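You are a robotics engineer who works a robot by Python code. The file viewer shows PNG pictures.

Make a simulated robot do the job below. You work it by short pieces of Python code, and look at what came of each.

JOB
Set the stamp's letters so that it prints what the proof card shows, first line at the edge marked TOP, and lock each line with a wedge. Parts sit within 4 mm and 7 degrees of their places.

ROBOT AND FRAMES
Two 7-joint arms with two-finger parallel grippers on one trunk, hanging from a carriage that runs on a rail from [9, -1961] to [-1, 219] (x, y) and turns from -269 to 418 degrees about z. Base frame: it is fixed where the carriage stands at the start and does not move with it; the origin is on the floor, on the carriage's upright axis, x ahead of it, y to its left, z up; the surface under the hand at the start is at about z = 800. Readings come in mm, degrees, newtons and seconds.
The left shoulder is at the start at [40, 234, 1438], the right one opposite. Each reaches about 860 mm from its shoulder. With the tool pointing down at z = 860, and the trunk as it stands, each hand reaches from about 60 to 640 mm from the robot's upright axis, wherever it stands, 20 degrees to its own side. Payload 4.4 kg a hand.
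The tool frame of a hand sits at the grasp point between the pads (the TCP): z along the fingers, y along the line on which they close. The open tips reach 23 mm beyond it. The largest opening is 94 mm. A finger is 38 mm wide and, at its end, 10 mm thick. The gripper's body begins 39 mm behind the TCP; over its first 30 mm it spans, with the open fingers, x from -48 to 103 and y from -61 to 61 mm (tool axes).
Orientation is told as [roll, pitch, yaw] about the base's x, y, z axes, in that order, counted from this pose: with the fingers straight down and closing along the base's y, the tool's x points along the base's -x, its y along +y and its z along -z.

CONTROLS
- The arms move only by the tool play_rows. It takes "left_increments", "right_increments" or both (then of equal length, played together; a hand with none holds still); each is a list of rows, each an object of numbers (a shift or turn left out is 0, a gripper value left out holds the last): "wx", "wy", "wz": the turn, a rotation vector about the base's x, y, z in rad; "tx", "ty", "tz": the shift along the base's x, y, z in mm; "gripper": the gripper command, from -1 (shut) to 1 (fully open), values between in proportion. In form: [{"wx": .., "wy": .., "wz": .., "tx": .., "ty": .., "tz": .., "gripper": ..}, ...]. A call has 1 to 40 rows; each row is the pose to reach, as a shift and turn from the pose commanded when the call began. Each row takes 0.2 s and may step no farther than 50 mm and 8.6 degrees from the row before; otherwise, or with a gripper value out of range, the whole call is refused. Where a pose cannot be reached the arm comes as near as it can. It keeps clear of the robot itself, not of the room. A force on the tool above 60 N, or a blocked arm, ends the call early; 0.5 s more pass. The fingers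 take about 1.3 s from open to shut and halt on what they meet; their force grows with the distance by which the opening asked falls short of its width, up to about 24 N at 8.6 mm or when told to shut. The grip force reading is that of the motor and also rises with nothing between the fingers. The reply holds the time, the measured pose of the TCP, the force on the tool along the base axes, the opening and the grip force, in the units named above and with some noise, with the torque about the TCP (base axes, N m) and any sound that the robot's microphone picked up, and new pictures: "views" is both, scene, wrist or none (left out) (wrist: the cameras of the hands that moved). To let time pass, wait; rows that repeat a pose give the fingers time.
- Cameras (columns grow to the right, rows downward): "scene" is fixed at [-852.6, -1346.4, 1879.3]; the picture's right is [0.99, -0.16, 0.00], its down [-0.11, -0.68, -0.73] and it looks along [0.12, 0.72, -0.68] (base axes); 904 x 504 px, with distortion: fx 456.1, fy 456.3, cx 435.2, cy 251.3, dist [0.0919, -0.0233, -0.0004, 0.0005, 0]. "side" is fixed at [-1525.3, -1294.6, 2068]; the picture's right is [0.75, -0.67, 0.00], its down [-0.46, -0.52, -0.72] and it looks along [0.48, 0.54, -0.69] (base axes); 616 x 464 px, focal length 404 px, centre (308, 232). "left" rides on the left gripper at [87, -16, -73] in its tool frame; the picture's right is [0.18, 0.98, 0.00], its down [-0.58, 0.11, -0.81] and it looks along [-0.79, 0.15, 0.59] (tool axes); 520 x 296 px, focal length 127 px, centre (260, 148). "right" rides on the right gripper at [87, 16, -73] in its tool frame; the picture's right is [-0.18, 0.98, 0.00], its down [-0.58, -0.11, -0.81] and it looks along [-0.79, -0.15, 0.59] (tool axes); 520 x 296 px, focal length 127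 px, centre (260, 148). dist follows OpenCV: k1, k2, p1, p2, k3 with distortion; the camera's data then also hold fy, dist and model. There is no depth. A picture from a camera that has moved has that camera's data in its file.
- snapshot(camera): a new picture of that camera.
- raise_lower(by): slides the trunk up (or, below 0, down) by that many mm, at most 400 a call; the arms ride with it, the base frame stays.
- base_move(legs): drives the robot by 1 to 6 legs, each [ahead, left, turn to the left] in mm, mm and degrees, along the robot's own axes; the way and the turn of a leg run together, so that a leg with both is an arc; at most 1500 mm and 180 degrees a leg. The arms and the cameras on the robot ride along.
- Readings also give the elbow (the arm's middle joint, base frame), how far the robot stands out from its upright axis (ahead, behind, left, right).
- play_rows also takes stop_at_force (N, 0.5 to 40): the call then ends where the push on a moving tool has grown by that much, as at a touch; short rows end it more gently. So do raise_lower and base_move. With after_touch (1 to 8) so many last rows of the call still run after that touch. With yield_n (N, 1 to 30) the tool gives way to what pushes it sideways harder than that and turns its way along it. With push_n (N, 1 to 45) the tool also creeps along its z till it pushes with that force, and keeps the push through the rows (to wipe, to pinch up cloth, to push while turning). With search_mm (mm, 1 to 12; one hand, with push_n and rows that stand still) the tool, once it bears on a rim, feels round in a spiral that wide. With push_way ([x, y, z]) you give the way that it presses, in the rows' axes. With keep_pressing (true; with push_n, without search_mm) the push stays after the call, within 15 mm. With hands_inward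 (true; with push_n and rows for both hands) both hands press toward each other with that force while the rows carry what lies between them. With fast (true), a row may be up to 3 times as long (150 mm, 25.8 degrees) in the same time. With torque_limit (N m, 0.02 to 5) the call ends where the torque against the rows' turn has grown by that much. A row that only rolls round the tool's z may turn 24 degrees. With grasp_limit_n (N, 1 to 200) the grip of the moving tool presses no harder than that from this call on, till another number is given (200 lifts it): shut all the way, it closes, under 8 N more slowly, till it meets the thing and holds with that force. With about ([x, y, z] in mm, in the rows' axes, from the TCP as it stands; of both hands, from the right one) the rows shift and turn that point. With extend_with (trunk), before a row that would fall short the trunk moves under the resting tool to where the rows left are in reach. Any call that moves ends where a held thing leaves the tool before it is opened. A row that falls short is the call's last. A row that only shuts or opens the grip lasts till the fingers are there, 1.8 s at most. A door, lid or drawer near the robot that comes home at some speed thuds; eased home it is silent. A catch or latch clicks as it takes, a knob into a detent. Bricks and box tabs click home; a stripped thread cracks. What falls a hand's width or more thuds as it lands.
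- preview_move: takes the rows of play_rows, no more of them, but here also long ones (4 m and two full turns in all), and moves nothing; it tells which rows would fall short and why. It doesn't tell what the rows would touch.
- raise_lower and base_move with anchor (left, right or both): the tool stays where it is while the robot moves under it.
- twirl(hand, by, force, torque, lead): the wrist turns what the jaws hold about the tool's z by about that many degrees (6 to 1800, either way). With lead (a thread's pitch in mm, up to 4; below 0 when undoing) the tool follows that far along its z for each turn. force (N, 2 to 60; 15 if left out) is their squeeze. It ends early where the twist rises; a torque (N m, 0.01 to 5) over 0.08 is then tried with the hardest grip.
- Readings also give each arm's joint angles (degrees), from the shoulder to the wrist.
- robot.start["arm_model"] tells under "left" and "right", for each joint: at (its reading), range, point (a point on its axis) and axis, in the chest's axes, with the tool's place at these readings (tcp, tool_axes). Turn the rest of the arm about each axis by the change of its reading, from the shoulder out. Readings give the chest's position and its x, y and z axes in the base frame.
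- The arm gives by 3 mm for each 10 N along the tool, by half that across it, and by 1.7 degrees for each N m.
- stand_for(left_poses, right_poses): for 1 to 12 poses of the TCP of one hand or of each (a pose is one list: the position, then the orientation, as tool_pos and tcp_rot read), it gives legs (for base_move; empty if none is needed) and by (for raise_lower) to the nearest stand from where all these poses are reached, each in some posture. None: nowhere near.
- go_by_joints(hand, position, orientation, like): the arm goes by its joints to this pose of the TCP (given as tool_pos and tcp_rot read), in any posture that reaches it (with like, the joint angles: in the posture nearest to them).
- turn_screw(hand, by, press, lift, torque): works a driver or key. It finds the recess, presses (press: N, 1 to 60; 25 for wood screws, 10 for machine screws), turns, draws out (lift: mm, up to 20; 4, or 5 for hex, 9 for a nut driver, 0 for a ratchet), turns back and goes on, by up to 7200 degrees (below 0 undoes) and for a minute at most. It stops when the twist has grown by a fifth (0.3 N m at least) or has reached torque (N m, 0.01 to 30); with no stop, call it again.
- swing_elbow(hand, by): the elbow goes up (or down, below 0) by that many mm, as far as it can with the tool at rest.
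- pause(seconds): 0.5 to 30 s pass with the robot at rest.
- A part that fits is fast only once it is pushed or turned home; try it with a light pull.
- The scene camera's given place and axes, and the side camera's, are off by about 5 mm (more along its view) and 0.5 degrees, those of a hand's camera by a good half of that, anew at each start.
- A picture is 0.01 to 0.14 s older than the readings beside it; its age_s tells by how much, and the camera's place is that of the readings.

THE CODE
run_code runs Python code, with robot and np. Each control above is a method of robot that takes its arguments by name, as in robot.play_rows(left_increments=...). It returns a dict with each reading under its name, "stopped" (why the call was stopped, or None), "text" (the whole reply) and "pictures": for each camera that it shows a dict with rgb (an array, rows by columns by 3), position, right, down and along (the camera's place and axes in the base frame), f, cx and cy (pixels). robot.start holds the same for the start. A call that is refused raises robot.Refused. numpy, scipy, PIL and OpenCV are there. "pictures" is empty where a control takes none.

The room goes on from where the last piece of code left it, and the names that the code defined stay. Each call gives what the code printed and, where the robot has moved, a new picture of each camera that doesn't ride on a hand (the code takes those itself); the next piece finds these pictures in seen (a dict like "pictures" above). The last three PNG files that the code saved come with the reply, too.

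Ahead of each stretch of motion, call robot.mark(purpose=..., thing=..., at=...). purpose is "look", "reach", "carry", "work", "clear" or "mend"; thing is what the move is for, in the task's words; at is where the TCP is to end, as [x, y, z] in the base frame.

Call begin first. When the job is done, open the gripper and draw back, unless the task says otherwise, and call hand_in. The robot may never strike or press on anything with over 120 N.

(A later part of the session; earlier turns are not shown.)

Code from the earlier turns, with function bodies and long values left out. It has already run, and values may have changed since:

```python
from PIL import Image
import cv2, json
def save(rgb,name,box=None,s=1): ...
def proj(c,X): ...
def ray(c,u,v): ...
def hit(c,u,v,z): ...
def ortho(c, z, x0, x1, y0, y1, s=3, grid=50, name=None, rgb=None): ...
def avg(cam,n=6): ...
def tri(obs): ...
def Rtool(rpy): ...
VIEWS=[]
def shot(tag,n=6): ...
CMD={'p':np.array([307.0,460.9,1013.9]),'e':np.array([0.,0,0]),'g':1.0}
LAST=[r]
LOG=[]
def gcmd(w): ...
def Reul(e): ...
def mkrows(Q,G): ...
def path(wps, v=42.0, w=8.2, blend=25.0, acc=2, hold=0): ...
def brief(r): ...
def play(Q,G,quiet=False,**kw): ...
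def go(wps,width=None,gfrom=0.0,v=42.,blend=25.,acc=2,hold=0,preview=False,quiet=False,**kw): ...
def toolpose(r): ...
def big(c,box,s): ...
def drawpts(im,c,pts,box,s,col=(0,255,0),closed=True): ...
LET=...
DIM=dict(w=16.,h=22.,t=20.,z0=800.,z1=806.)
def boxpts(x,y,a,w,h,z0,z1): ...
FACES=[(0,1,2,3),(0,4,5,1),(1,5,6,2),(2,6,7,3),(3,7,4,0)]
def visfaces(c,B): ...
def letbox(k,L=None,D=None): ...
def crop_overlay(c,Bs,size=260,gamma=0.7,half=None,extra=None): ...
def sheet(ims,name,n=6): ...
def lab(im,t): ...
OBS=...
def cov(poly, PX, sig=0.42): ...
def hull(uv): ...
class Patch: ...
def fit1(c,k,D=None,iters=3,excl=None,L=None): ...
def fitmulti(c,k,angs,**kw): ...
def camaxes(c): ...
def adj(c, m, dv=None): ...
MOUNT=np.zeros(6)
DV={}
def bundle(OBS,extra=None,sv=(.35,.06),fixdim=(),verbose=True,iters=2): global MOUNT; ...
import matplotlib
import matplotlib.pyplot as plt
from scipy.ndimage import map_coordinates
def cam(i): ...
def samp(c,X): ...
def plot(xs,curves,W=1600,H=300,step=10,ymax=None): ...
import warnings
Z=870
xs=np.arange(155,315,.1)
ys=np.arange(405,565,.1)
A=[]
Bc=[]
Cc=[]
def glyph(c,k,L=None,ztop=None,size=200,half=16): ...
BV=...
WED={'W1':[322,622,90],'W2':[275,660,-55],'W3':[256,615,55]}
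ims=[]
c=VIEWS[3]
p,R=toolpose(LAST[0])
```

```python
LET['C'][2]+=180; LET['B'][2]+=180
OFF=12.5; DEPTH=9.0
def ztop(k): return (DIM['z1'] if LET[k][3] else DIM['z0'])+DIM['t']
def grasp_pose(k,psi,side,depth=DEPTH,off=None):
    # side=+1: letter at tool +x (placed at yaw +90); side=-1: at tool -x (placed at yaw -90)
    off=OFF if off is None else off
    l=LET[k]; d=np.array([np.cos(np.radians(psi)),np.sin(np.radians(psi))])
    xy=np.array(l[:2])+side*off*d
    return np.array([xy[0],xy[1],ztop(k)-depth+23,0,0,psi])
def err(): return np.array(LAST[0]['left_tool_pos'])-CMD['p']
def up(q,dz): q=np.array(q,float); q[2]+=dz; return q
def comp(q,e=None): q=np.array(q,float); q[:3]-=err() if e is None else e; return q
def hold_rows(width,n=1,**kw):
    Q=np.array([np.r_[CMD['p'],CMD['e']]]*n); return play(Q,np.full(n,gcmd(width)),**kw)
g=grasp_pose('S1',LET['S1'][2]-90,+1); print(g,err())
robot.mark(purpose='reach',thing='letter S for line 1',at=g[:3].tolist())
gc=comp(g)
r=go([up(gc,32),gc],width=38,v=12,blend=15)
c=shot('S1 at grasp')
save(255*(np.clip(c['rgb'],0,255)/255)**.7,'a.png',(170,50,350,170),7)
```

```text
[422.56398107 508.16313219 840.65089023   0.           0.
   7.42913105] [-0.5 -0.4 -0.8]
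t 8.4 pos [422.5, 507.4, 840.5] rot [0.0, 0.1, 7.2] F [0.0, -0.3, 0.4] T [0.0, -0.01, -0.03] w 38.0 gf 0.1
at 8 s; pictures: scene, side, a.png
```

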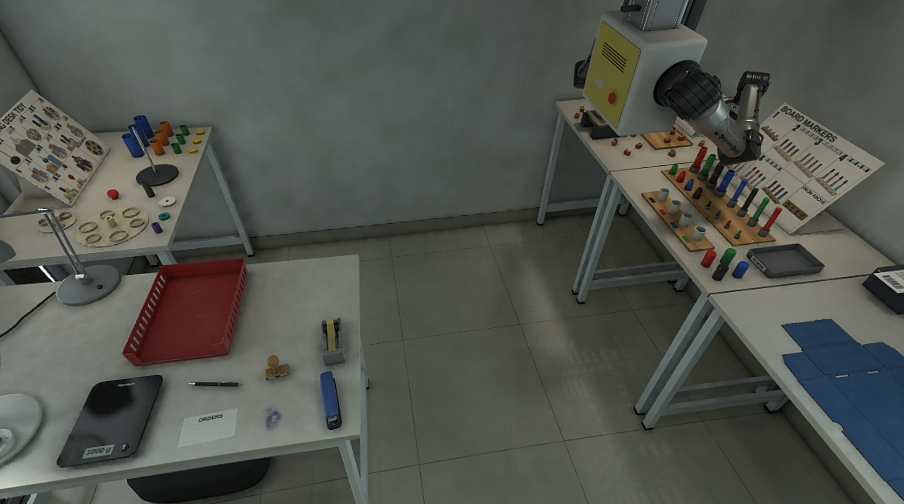

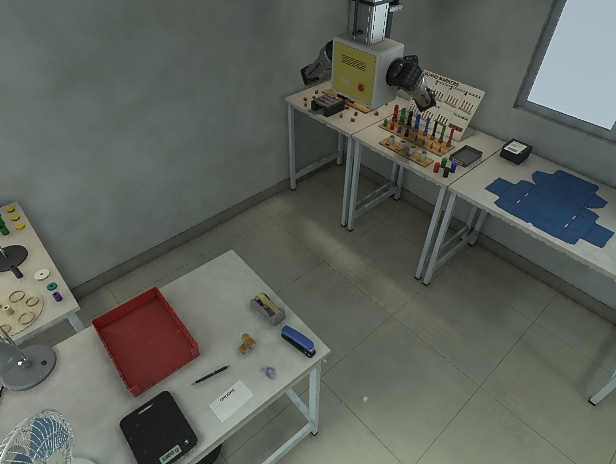

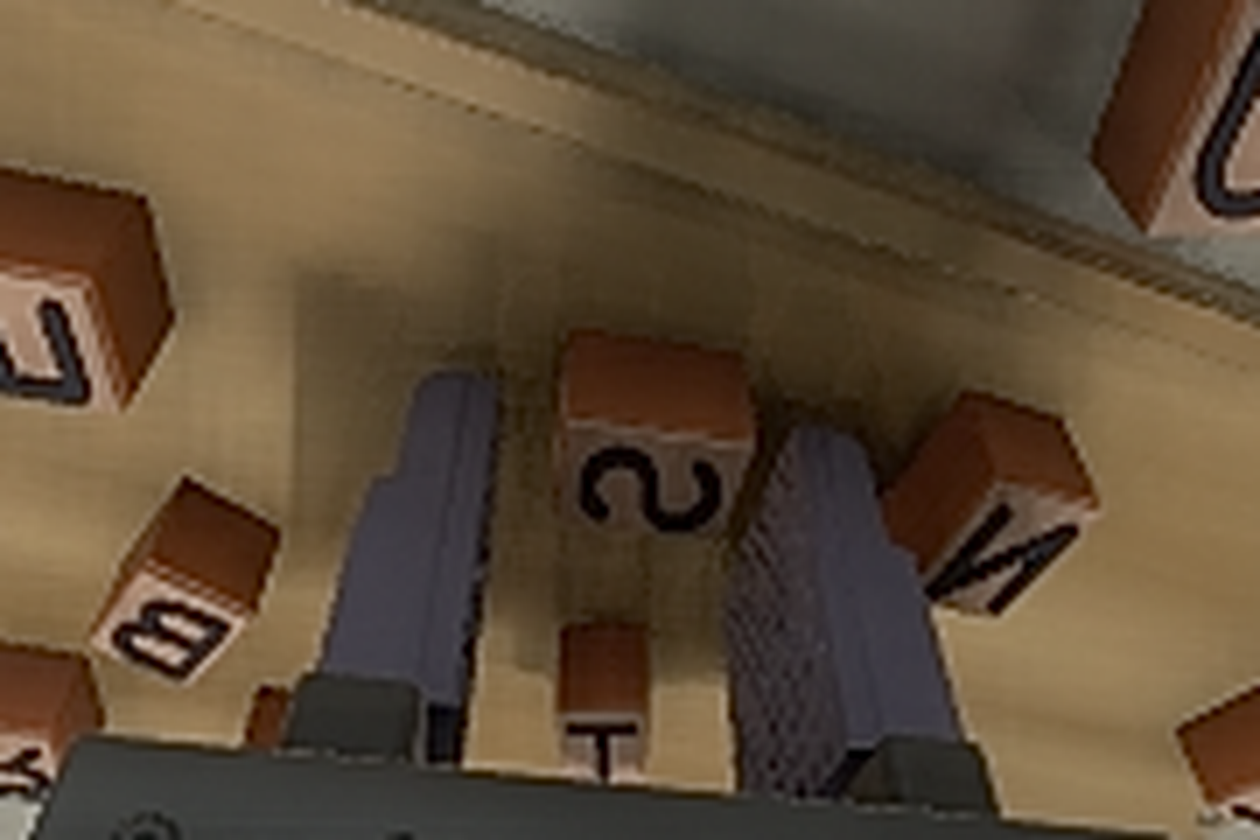

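```python
VIEWS[-1]['tool']=toolpose(LAST[0]); VIEWS[-1]['w']=38.0
c=cam(4); p,R=VIEWS[4]['tool']
print('cam in tool',R.T@(VIEWS[4]['position']-p),R.T@VIEWS[4]['right'],R.T@VIEWS[4]['along'])
for k in ('S1','B','E'): print(k,np.round(LET[k][:3],1),fit1(c,k))
box=(170,70,350,170); s=8
cc=dict(c); cc['rgb']=255*(np.clip(c['rgb'],0,255)/255)**0.6
im=big(cc,box,s)
def fingers(im,c,p,R,w,box,s):
    for sg in (-1,1):
        drawpts(im,c,[p+R@np.array(q) for q in [(19,w/2*sg,23),(-19,w/2*sg,23),(-19,w/2*sg,-23),(19,w/2*sg,-23)]],box,s,(0,255,255))
        drawpts(im,c,[p+R@np.array(q) for q in [(19,w/2*sg,23),(19,(w/2+10)*sg,23)]],box,s,(0,255,255))
def drawbox(im,c,B,box,s,col=(0,255,0)):
    for i in visfaces(c,B): drawpts(im,c,B[list(FACES[i])],box,s,col)
fingers(im,c,p,R,38,box,s)
for k in ('S1','B','E','N','T'): drawbox(im,c,letbox(k),box,s)
Image.fromarray(im).save('a.png')
save(cc['rgb'],'b.png',(290,0,450,110),8)
```

```text
cam in tool [ 87.25810523 -15.50195841 -73.34781767] [1.84057926e-01 9.82919310e-01 7.21242617e-04] [-0.79294096  0.14811552  0.59101696]
S1 [410.2 506.5  97.4] (array([406.07707192, 505.61903375,  98.58947364]), np.float64(7.018343607708978))
B [460.2 445.2 153.7] (array([459.88292842, 445.69970817, 153.75470649]), np.float64(14.164612473324992))
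E [412.  431.6  96.6] (array([411.70826099, 432.09725723,  96.63613612]), np.float64(12.219939654123598))
at 8 s; pictures: a.png, b.png
```

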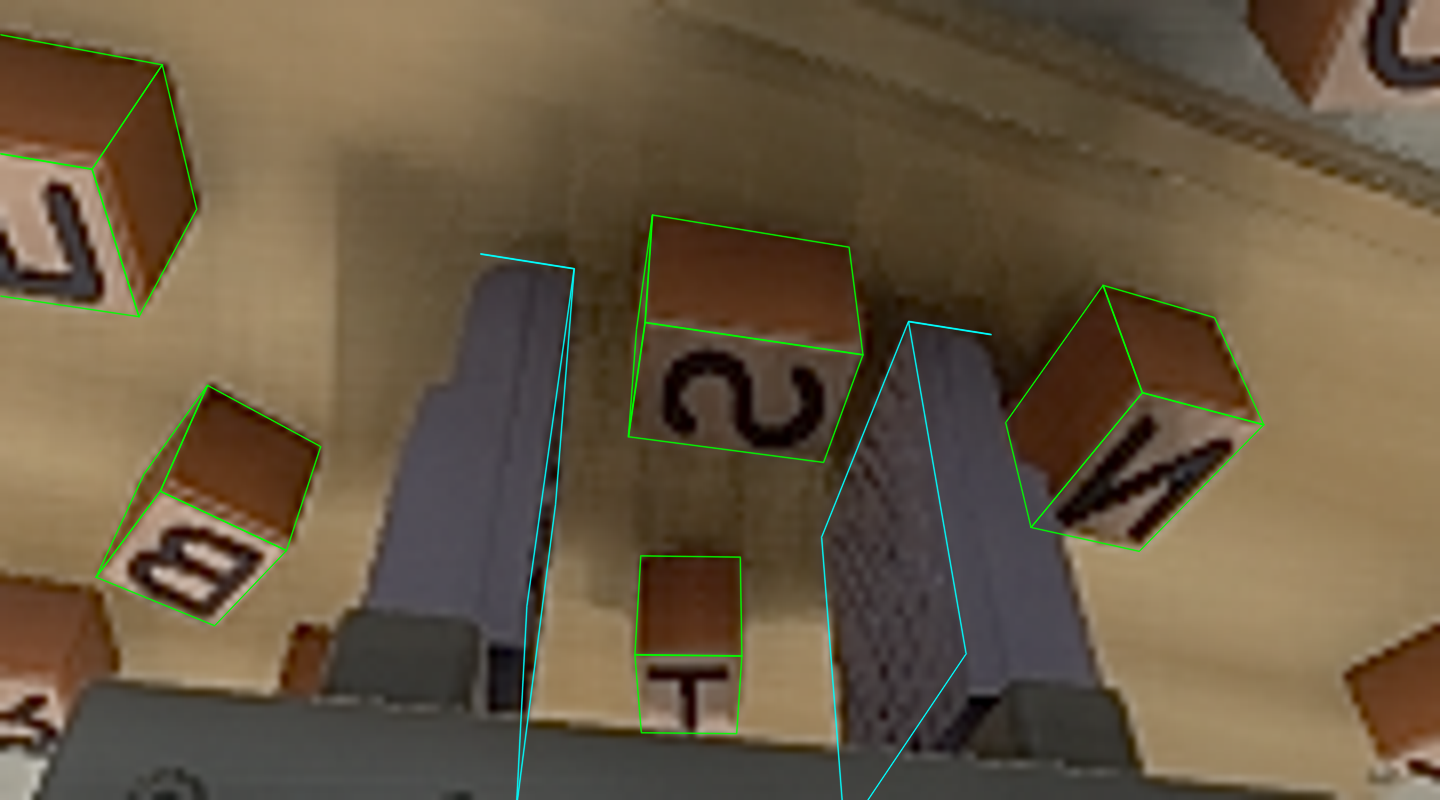

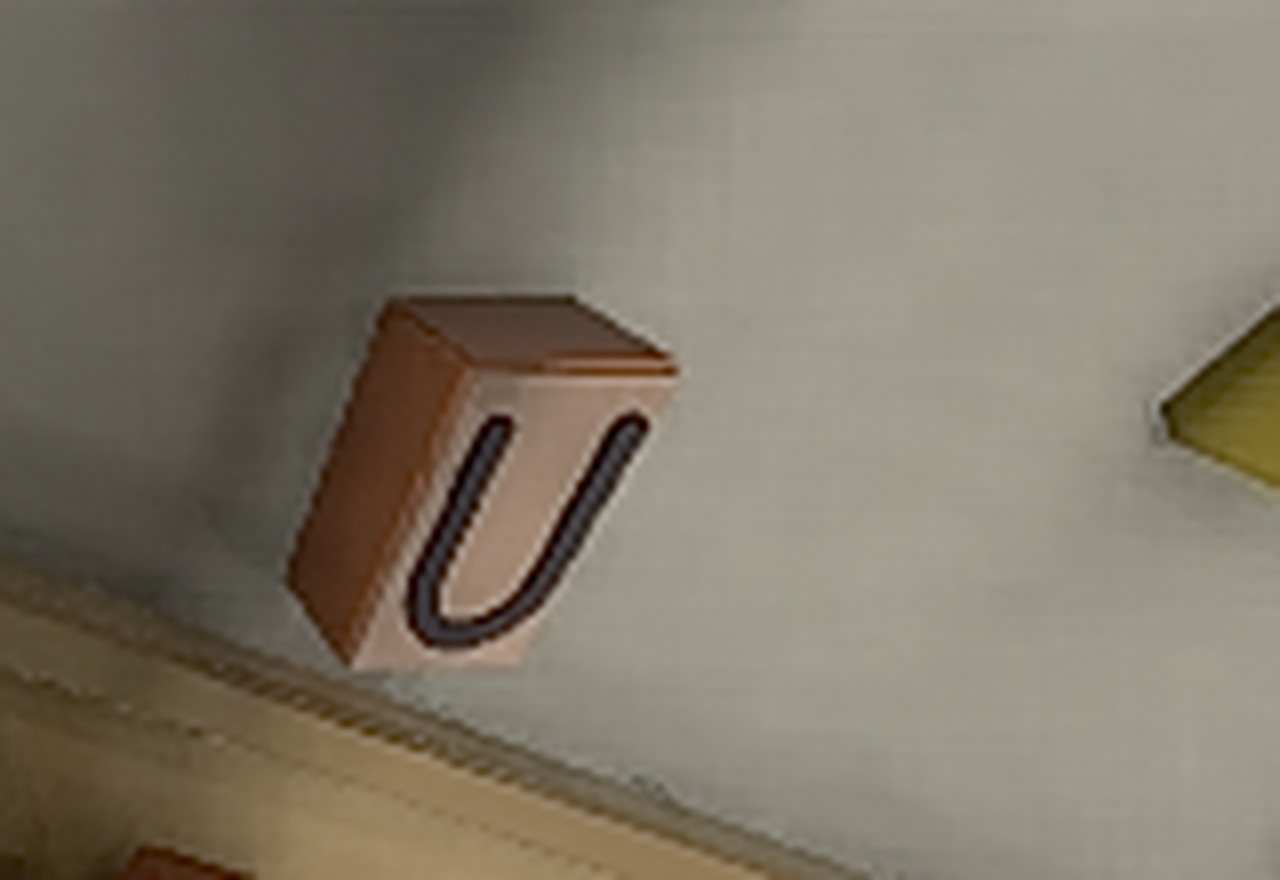

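```python
r=hold_rows(0,1,grasp_limit_n=16)
q0=np.r_[CMD['p'],CMD['e']]
hov=np.array([276.3,450.5,915,0,0,90.])
robot.mark(purpose='carry',thing='letter S to line 1, place 1',at=[276.3,449,894])
mid=q0+(hov-q0)*0.35; mid[2]=938
pre=hov.copy(); pre[2]=938
r=go([up(q0,45),mid,pre,comp(hov,np.array([0,-.8,-1.2]))],blend=30)
def shot(tag,n=5):
    c=avg('left',n); c['tag']=tag; c['tool']=toolpose(LAST[0]); c['w']=LAST[0]['left_grip_width']; VIEWS.append(c); return c
c=shot('S1 hover'); p,R=c['tool']
print(len(VIEWS)-1,'cam in tool',R.T@(c['position']-p),R.T@c['right'],R.T@c['along']); print(r['left_joint angles'],r['left_elbow'])
save(255*(np.clip(c['rgb'],0,255)/255)**.7,'a.png',(130,0,400,170),5.5)
```

```text
t 9.8 pos [422.4, 507.3, 840.4] rot [0.0, 0.1, 7.2] F [0.3, 0.0, -0.3] T [0.0, 0.0, -0.01] w 22.9 gf 13.7  
    left_mean force [-0.15, -0.11, -0.11]
    right_mean force [-0.08, 0.21, 0.08]
t 13.0 pos [275.5, 450.3, 916.9] rot [0.0, 0.0, 89.9] F [-0.2, 0.2, 0.0] T [0.01, 0.05, -0.03] w 22.9 gf 14.3  
5 cam in tool [ 86.2729905  -15.55059838 -71.4       ] [0.18571538 0.98267736 0.0014    ] [-0.79274118  0.14898382  0.591     ]
[-26.5, 46.2, 15.0, 123.6, 48.1, -97.1, 104.6] [-48.3, 511.4, 1056.9]
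at 13 s; pictures: scene, side, a.png
```

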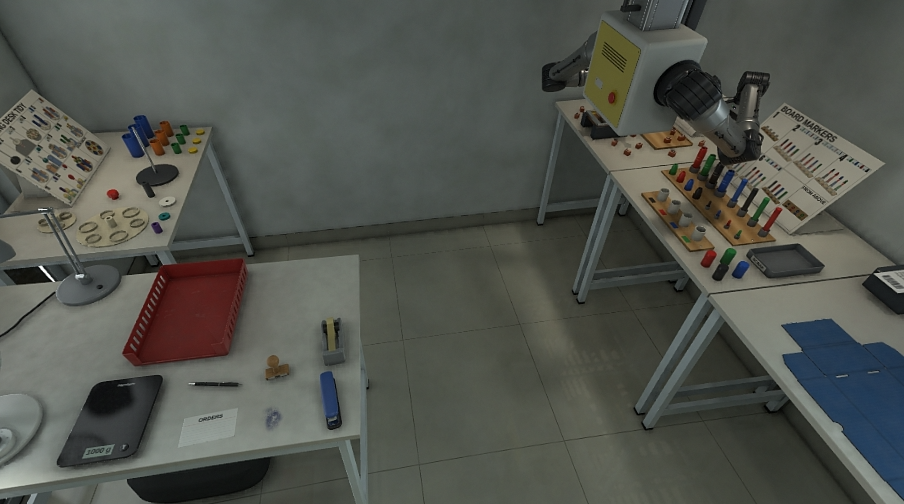

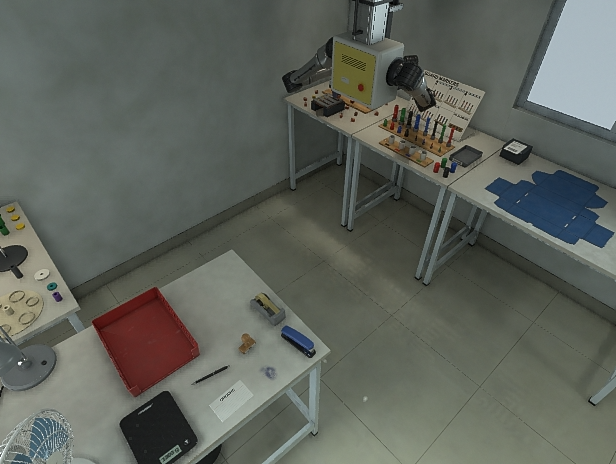

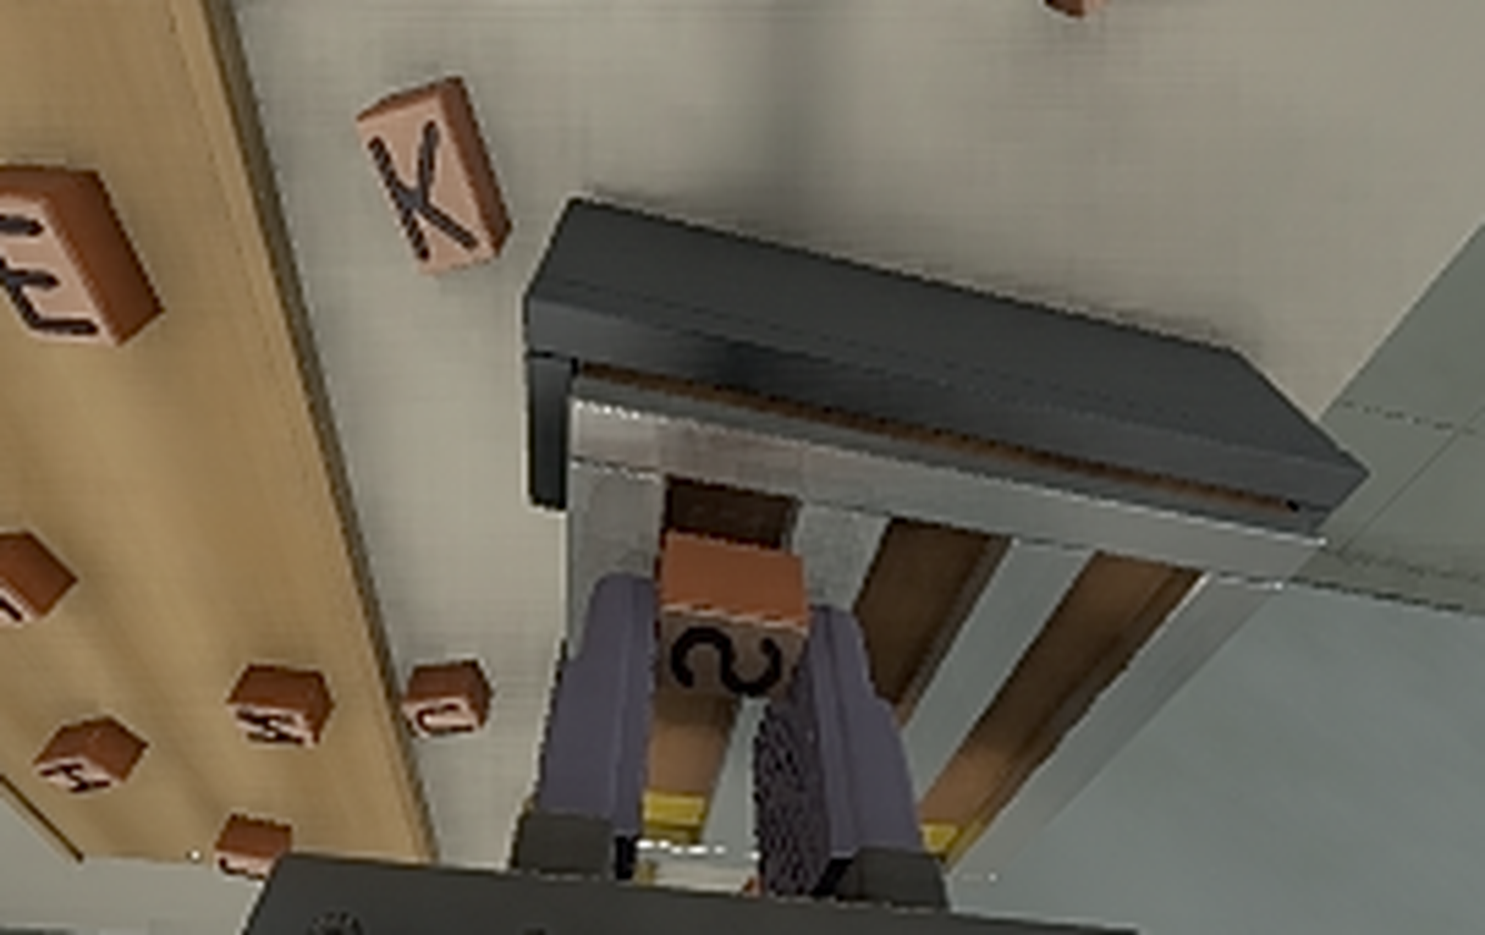

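```python
c=cam(5); print(c['position'])
HOLD=dict(x=[276.3,234.8,192.9],hw=12.4,y0=426.5,y1=542.3,z=868.4)
def ortho_ov(c,z,x0,x1,y0,y1,s,polys,gamma=.6,grid=10):
    cc=dict(c); cc['rgb']=255*(np.clip(c['rgb'],0,255)/255)**gamma
    im=ortho(cc,z,x0,x1,y0,y1,s,grid=grid)
    for P_ in polys:
        P_=np.array(P_); pts=np.stack([(y1-P_[:,1])*s,(x1-P_[:,0])*s],1)
        cv2.polylines(im,[np.round(pts*16).astype(np.int32)],True,(0,255,0),1,cv2.LINE_AA,4)
    return im
def slots(): return [[(x+HOLD['hw'],HOLD['y0']),(x-HOLD['hw'],HOLD['y0']),(x-HOLD['hw'],HOLD['y1']),(x+HOLD['hw'],HOLD['y1'])] for x in HOLD['x']]
Image.fromarray(ortho_ov(c,868.4,160,315,405,560,8,slots())).save('a.png')
xs=np.arange(160,315,.1); A=[]
for ya,yb in ((429,437),(420,424),(445,470)):
    X,Y=np.meshgrid(xs,np.arange(ya,yb,.25)); A.append(np.nanmean(samp(c,np.stack([X,Y,X*0+868.4],-1)),0)[:,2])
ys=np.arange(400,460,.05); Bc=[]
for x in HOLD['x']:
    X,Y=np.meshgrid(np.arange(x-4,x+9,.25),ys); Bc.append(np.nanmean(samp(c,np.stack([X,Y,X*0+868.4],-1)),1)[:,2])
Image.fromarray(np.vstack([plot(xs,A),plot(ys,Bc,step=5)])).save('b.png')
```

```text
[290.91913552 364.03393851 988.32464994]
at 13 s; pictures: a.png, b.png
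```

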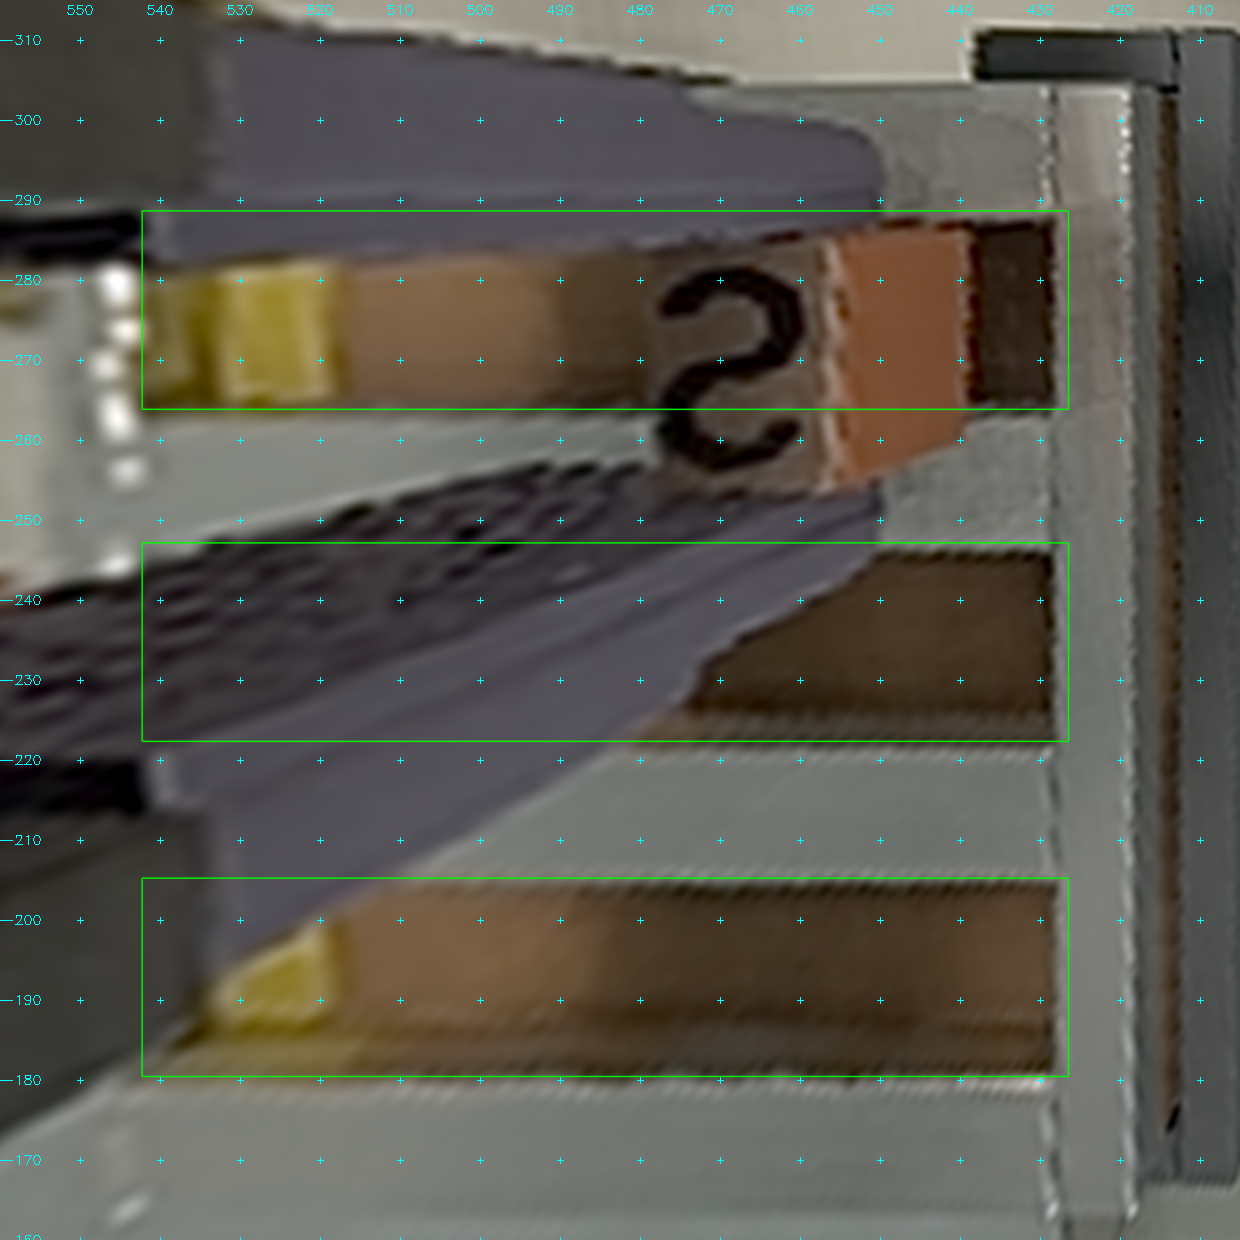

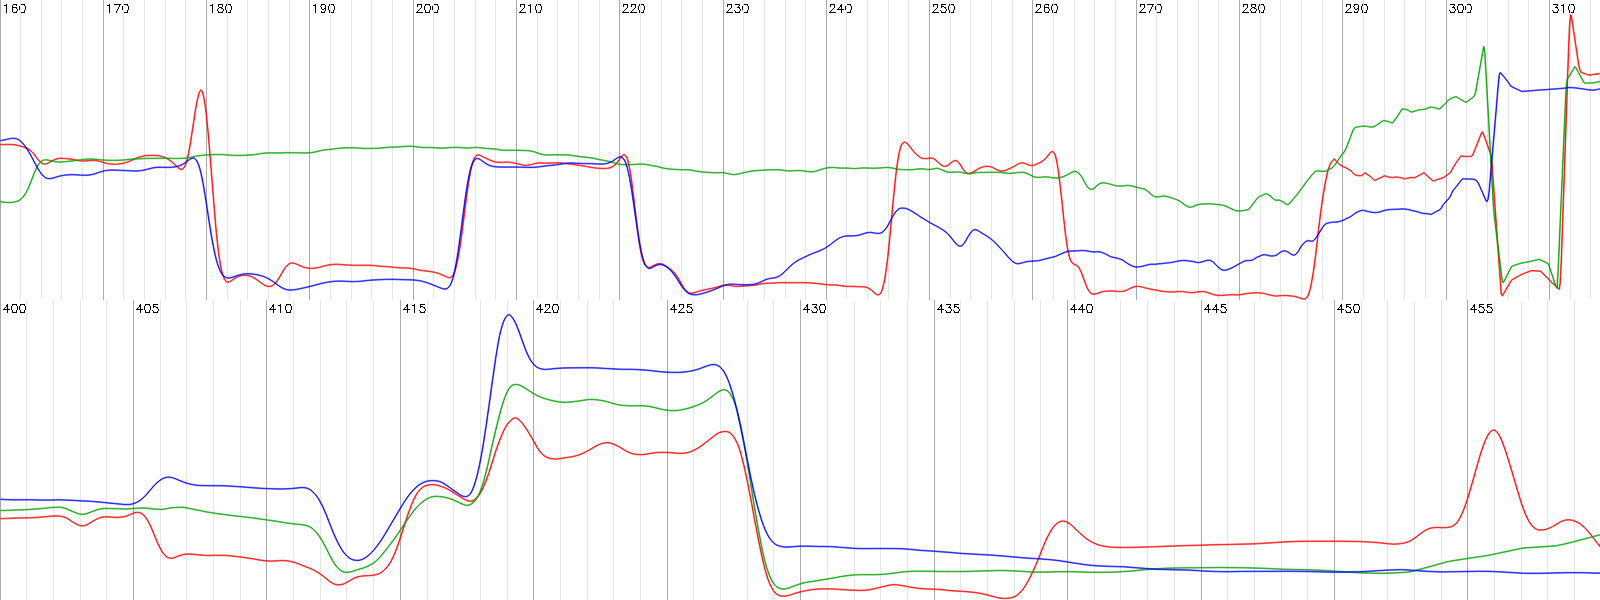

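```python
def line(q1,step,hold=0):
    q0=np.r_[CMD['p'],CMD['e']]; q1=np.array(q1,float); n=max(1,int(np.ceil(np.linalg.norm((q1-q0)[:3])/step)))
    return np.array([q0+(q1-q0)*(i+1)/n for i in range(n)]+[q1]*hold)
def seq(segs,hold=0):
    # segs: list of (delta xyz from the commanded pose, mm per row)
    q=np.r_[CMD['p'],CMD['e']]; base=q.copy(); out=[]
    for d,step in segs:
        t=base.copy(); t[:len(d)]+=d; n=max(1,int(np.ceil(np.linalg.norm((t-q)[:3])/step-1e-6)))
        out+=[q+(t-q)*(i+1)/n for i in range(n)]; q=t
    return np.array(out+[q]*hold)
print('cmd',CMD)
Q=seq([([-.3,0,-10],5),([-.3,0,-18],2),([-.3,0,-22],1)],hold=1)
r=play(Q,np.full(len(Q),CMD['g']),stop_at_force=4)
print(r['text'][:600])
c=shot('S1 in'); p,R=c['tool']
print(len(VIEWS)-1,'cam',c['position'],'cam in tool',R.T@(c['position']-p),R.T@c['right'],R.T@c['along'])
save(255*(np.clip(c['rgb'],0,255)/255)**.7,'a.png',(200,60,340,170),9)
```

```text
cmd {'p': array([276.3, 451.3, 916.2]), 'e': array([ 0.,  0., 90.]), 'g': np.float64(-1.0)}
t 15.6 pos [274.7, 450.4, 894.2] rot [-0.1, 0.0, 89.9] F [0.7, -0.5, -0.5] T [-0.02, -0.01, -0.01] w 22.9 gf 14.0  
time_s: 15.6
left_tool_pos: [274.7, 450.4, 894.2]
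left_tcp_rot: [-0.1, 0.0, 89.9]
left_contact_force: [0.7, -0.5, -0.5]
left_ft_torque: [-0.02, -0.01, -0.01]
left_grip_width: 22.9
left_grasp_force: 14.0
left_joint angles: [-26.2, 45.0, 12.9, 121.0, 46.0, -94.5, 103.3]
left_elbow: [-44.2, 504.5, 1054.1]
right_tool_pos: [508.5, 95.0, 992.4]
right_tcp_rot: [-0.1, 0.1, 0.0]
right_contact_force: [0.0, -0.1, -0.1]
right_ft_torque: [0.0, 0.01, -0.02]
right_grip_width: 94.3
right_grasp_force: 0.0
right_joint angles: [48.6, -6.9, -53.4, 76.1, 36.1, -109.8, 58.5]
right_elbow: [327.0, -165.4, 1068.4]
lef
6 cam [290.8 363.4 966.8] cam in tool [ 86.9717677  -16.37850513 -72.57152466] [ 1.86914852e-01  9.82376390e-01 -2.14569707e-04] [-0.79233979  0.15081508  0.59113768]
at 16 s; pictures: scene, side, a.png
```

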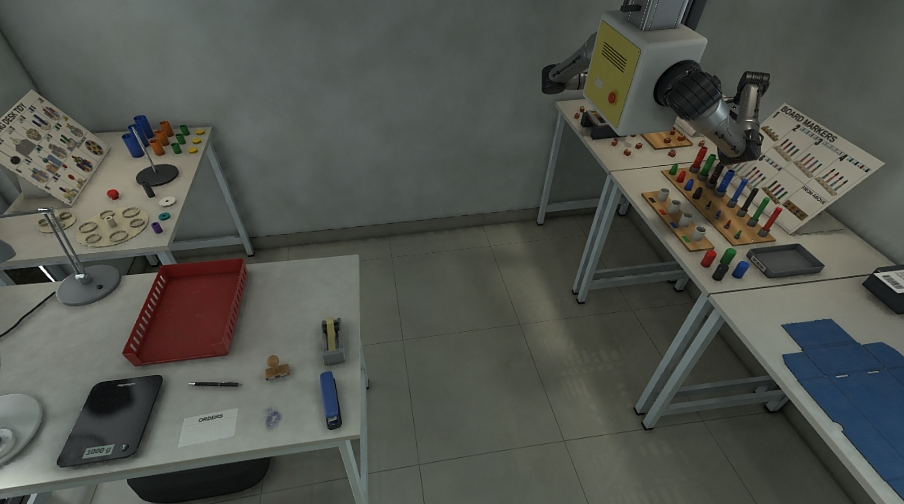

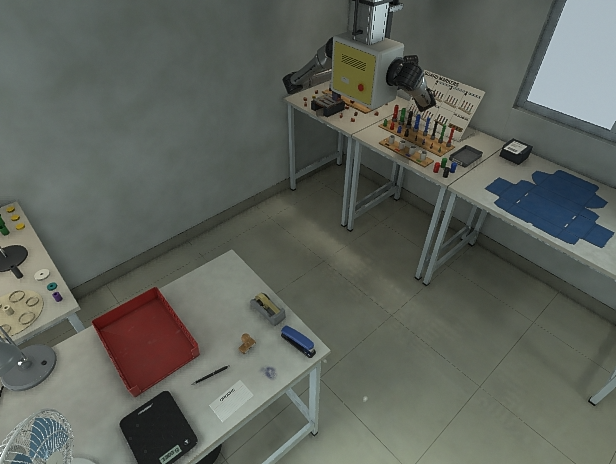

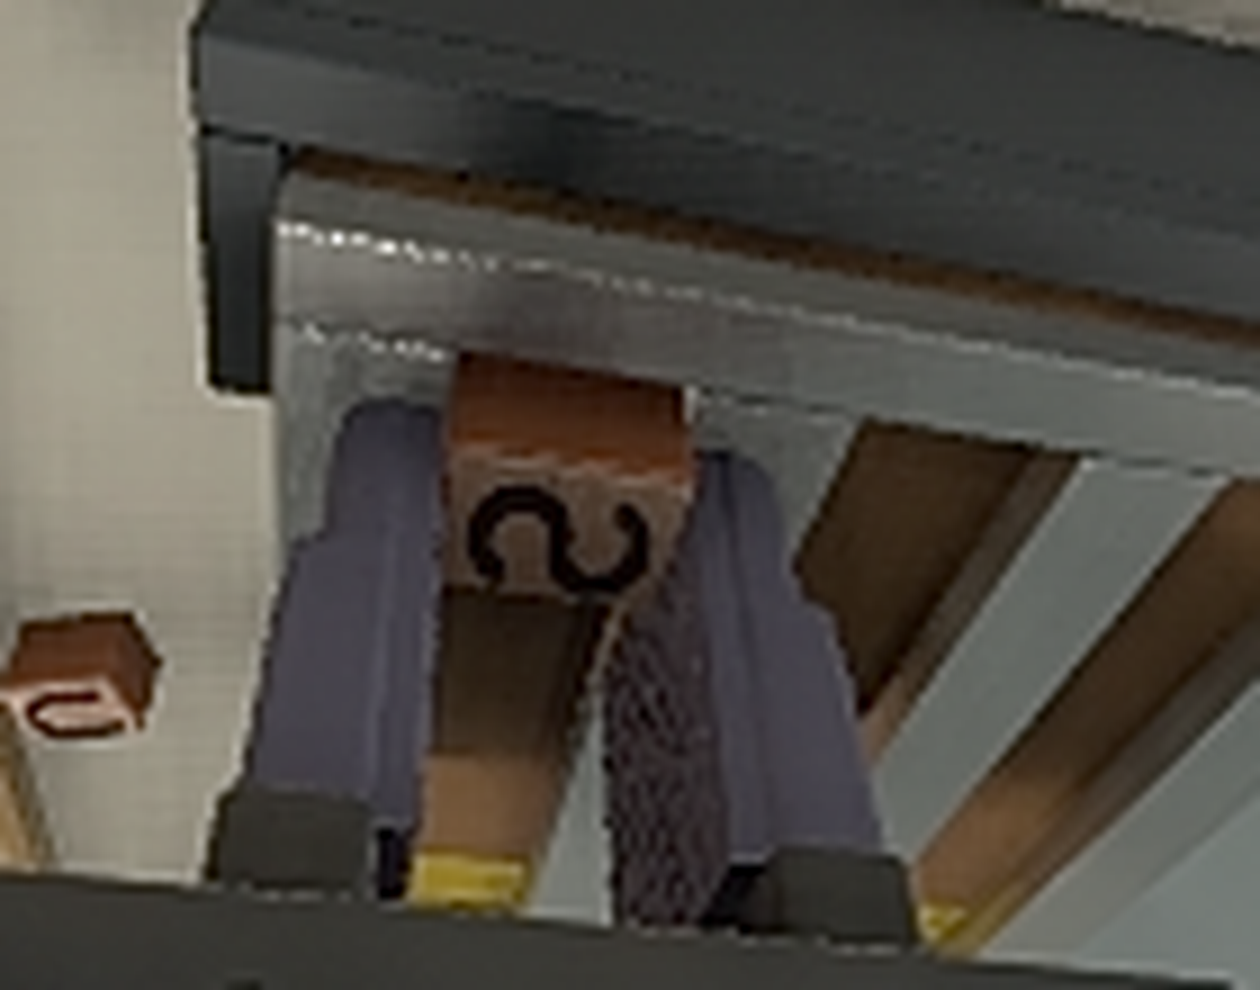

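```python
Q=seq([([0,-1.5,0],1.5),([0,-4,0],.5)],hold=1)
r=play(Q,np.full(len(Q),CMD['g']),stop_at_force=2)
print(CMD)
print(robot.snapshot(camera='left')['pictures']['left']['position'])
```

```text
t 17.5 pos [274.3, 448.4, 894.4] rot [-0.1, -0.1, 89.9] F [0.4, 1.1, -0.5] T [0.0, -0.02, 0.01] w 22.9 gf 14.1 STOP stopped in row 7 (left hand): the force on the tool changed by as much as was asked; the commanded pose now lies on the row's line, as far along as the tool got
{'p': array([274.3, 448.4, 894.4]), 'e': array([ 0.,  0., 90.]), 'g': np.float64(-1.0)}
[290.9 360.6 966.5]
at 18 s; pictures: scene, side
```

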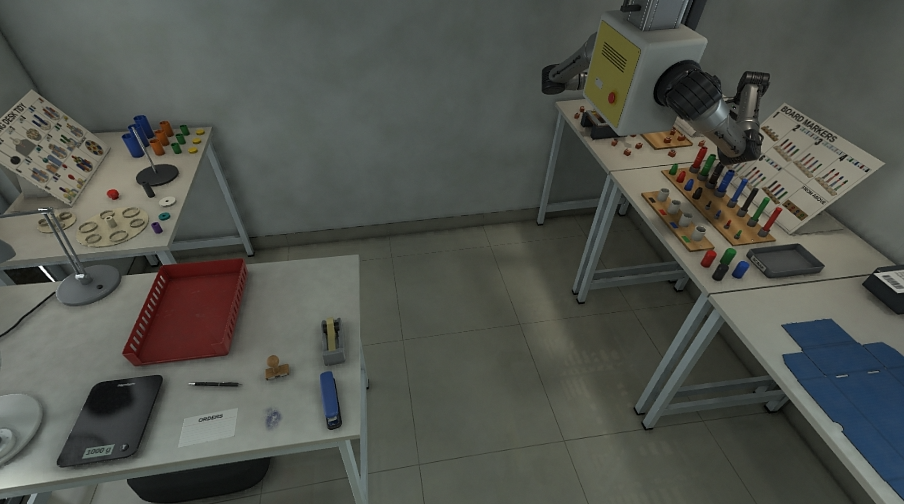

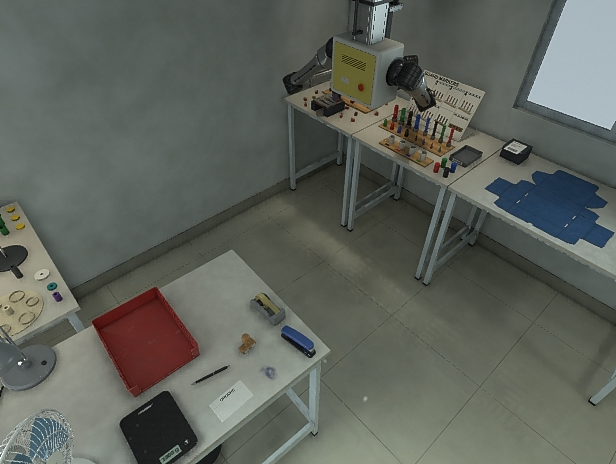

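```python
CMD['p']=np.array([276.0,448.4,894.2])
def play(Q,G,quiet=False,**kw):
    r=None
    for i in range(0,len(Q),40):
        q=Q[i:i+40]; g=G[i:i+40]; q0=np.r_[CMD['p'],CMD['e']]
        r=robot.play_rows(left_increments=mkrows(q,g),**kw); LAST[0]=r; LOG.append({k:v for k,v in r.items() if k!='pictures'})
        if r['stopped']:
            import re
            m=re.search(r'row (\d+)',r['stopped']); j=int(m.group(1))-1 if m else len(q)-1
            P_=np.vstack([q0,q[:j+1]]); me=np.array(r['left_tool_pos'],float); best=None
            for a,b in zip(P_[:-1],P_[1:]):
                d=(b-a)[:3]
                if d@d<1e-9: continue
                t=np.clip((me-a[:3])@d/(d@d),0,1); x=a+(b-a)*t; e=np.linalg.norm(x[:3]-me)
                if best is None or e<best[0]+1e-9: best=(e,x)
            x=best[1] if best else q[j]
            CMD['p']=x[:3].copy(); CMD['e']=x[3:].copy(); CMD['g']=g[j]; break
        CMD['p']=q[-1,:3].copy(); CMD['e']=q[-1,3:].copy(); CMD['g']=g[-1]
    if not quiet: brief(r)
    return r
def brief(r):
    print('t',r['time_s'],'pos',r['left_tool_pos'],'rot',r['left_tcp_rot'],'F',r.get('left_mean force',r['left_contact_force']),'T',r['left_ft_torque'],'w',r['left_grip_width'],'gf',r['left_grasp_force'],('STOP '+r['stopped'][:70]) if r['stopped'] else '')
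    for ln in r['text'].split('\n'):
        if any(s in ln.lower() for s in ('sound','heard','click','thud','micro')): print('   ',ln)
Q=seq([([0,0,-3.5],.6)],hold=1)
r=play(Q,np.full(len(Q),CMD['g']),stop_at_force=2.5)
print(CMD)
print(robot.snapshot(camera='left')['pictures']['left']['position'])
```

```text
t 18.6 pos [274.3, 448.4, 894.3] rot [-0.1, 0.0, 89.8] F [0.0, -0.1, 0.6] T [0.03, -0.01, -0.02] w 22.9 gf 13.9 STOP stopped in row 3 (left hand): the force on the tool changed by as much
{'p': array([276. , 448.4, 894.2]), 'e': array([ 0.,  0., 90.]), 'g': np.float64(-1.0)}
[290.9 360.6 966.5]
at 19 s; pictures: scene, side
```

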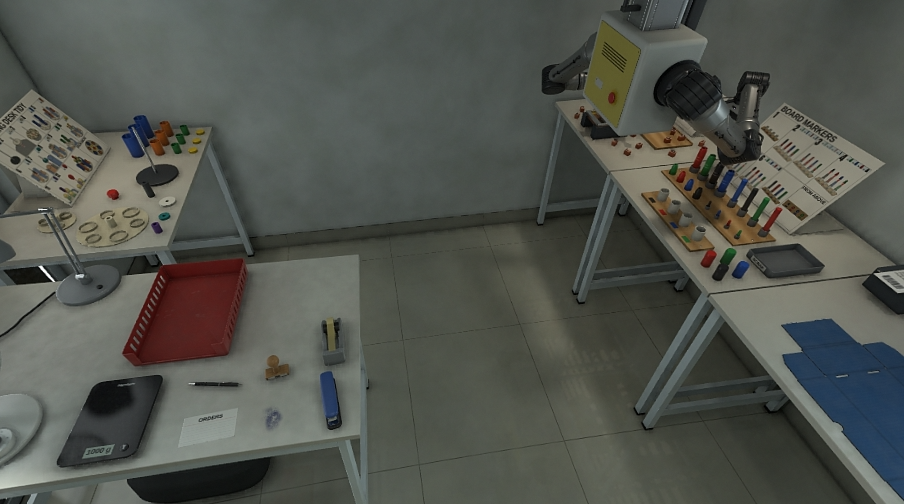

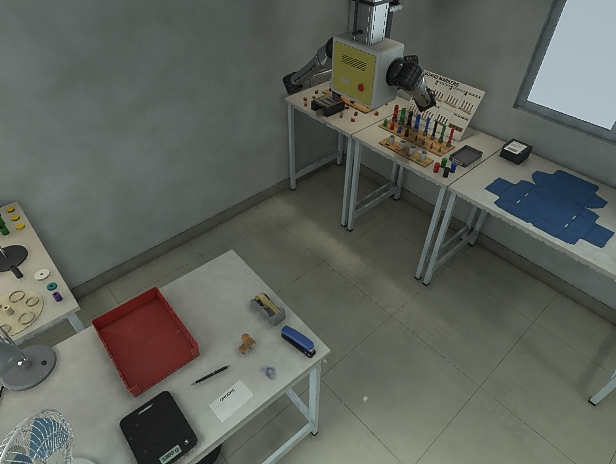

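```python
c=shot('S1 seated')
for k,i in (('K',5),('K',6),('U',4),('E',5),('U',5),('N',5),('H',5)): print(k,i,np.round(LET[k][:3],1),fit1(cam(i),k))
LET['K'][:3]=list(fit1(cam(5),'K')[0]); LET['U'][:3]=list(fit1(cam(4),'U')[0])
OBS2=[o for o in OBS if o[0]>0]+[(4,'B'),(4,'E'),(4,'U'),(5,'K'),(5,'E'),(5,'N'),(5,'U'),(5,'H'),(1,'H'),(6,'K'),(6,'E'),(6,'U')]
bundle(OBS2,iters=1)
sheet([lab(crop_overlay(cam(i),[letbox(k)]),'%s v%d'%(k,i)) for i,k in OBS2[-12:]],'a.png')
xs=np.arange(355,395,.05); A=[]
for i,ya,yb in ((1,440,520),(2,440,520),(3,600,660),(4,470,530),(5,395,470),(6,395,470)):
    X,Y=np.meshgrid(xs,np.arange(ya,yb,.5)); A.append(np.nanmean(samp(cam(i),np.stack([X,Y,X*0+810],-1)),0)[:,0]); print(i,cam(i)['position'].round(1))
Image.fromarray(plot(xs,A,H=500,step=5)).save('b.png')
```

```text
K 5 [339.3 407.8 113.9] (array([336.98872277, 410.66248177, 111.30859535]), np.float64(9.956280864866338))
K 6 [339.3 407.8 113.9] (array([336.70622715, 409.69211491, 111.59917077]), np.float64(10.293952218469032))
U 4 [354.5 554.9 199.6] (array([354.80093219, 553.89993445, 199.49190588]), np.float64(10.715054982638039))
E 5 [412.  431.6  96.6] (array([409.43285257, 434.04398023,  96.21760416]), np.float64(10.44231439465954))
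U 5 [354.5 554.9 199.6] (array([352.33546584, 556.22143246, 199.01762229]), np.float64(18.704585881366434))
N 5 [407.6 557.    0.7] (array([405.2694091 , 559.0937899 ,   1.05072768]), np.float64(17.282506247158018))
H 5 [486.4 598.   23.2] (array([483.48161376, 600.56718891,  25.00442663]), np.float64(11.491033137717661))
mount [ 0.05 -1.3  -1.83 -0.14 -0.1   0.08] sd [0.42 1.23 0.93 0.07 0.1  0.1 ]
{'w': (np.float64(16.15), np.float64(0.07)), 'h': (np.float64(23.27), np.float64(0.09)), 't': (np.float64(19.77), np.float64(0.09)), 'z0': (np.float64(797.38), np.float64(1.65)), 'z1': (np.float64(807.19), np.float64(1.59))}
1 [ 0.32  0.33 -0.02  0.06 -0.02  0.04]
2 [-0.38 -0.18 -0.19 -0.02  0.05 -0.05]
3 [ 0.18 -0.05  0.12 -0.03 -0.05 -0.01]
4 [-0.21 -0.05  0.41  0.   -0.02  0.01]
5 [-0.08 -0.45 -0.03 -0.04  0.01  0.04]
6 [ 0.16  0.42 -0.29  0.02 -0.02 -0.04]
{'A': [314.6, 307.2, 26.5], 'B': [457.9, 444.8, 153.8], 'C': [340.9, 711.3, 142.4], 'D': [509.6, 317.5, 0.9], 'E': [409.6, 431.2, 96.6], 'F': [509.1, 461.2, 1.4], 'H': [483.5, 597.6, 24.7], 'K': [337.3, 407.9, 111.4], 'L1': [444.3, 653.1, 169.5], 'L2': [243.1, 266.3, -62.0], 'N': [405.3, 556.3, 0.7], 'O1': [442.8, 311.8, 2.0], 'O2': [418.1, 221.2, 116.5], 'P1': [160.0, 622.8, 223.7], 'P2': [225.4, 352.3, 37.7], 'S1': [407.8, 505.9, 97.4], 'S2': [208.9, 682.0, 80.2], 'S3': [503.9, 375.4, 47.4], 'T': [469.4, 517.9, 196.3], 'U': [352.5, 553.1, 199.4], 'Y': [580.4, 274.5, 217.0]}
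1 [ 216.3  444.5 1086.8]
2 [ 132.   467.6 1047.4]
3 [371.5 483.3 997.7]
4 [335.6 480.4 914.4]
5 [291.2 361.3 988.3]
6 [291.3 361.6 966.5]
at 19 s; pictures: a.png, b.png
```

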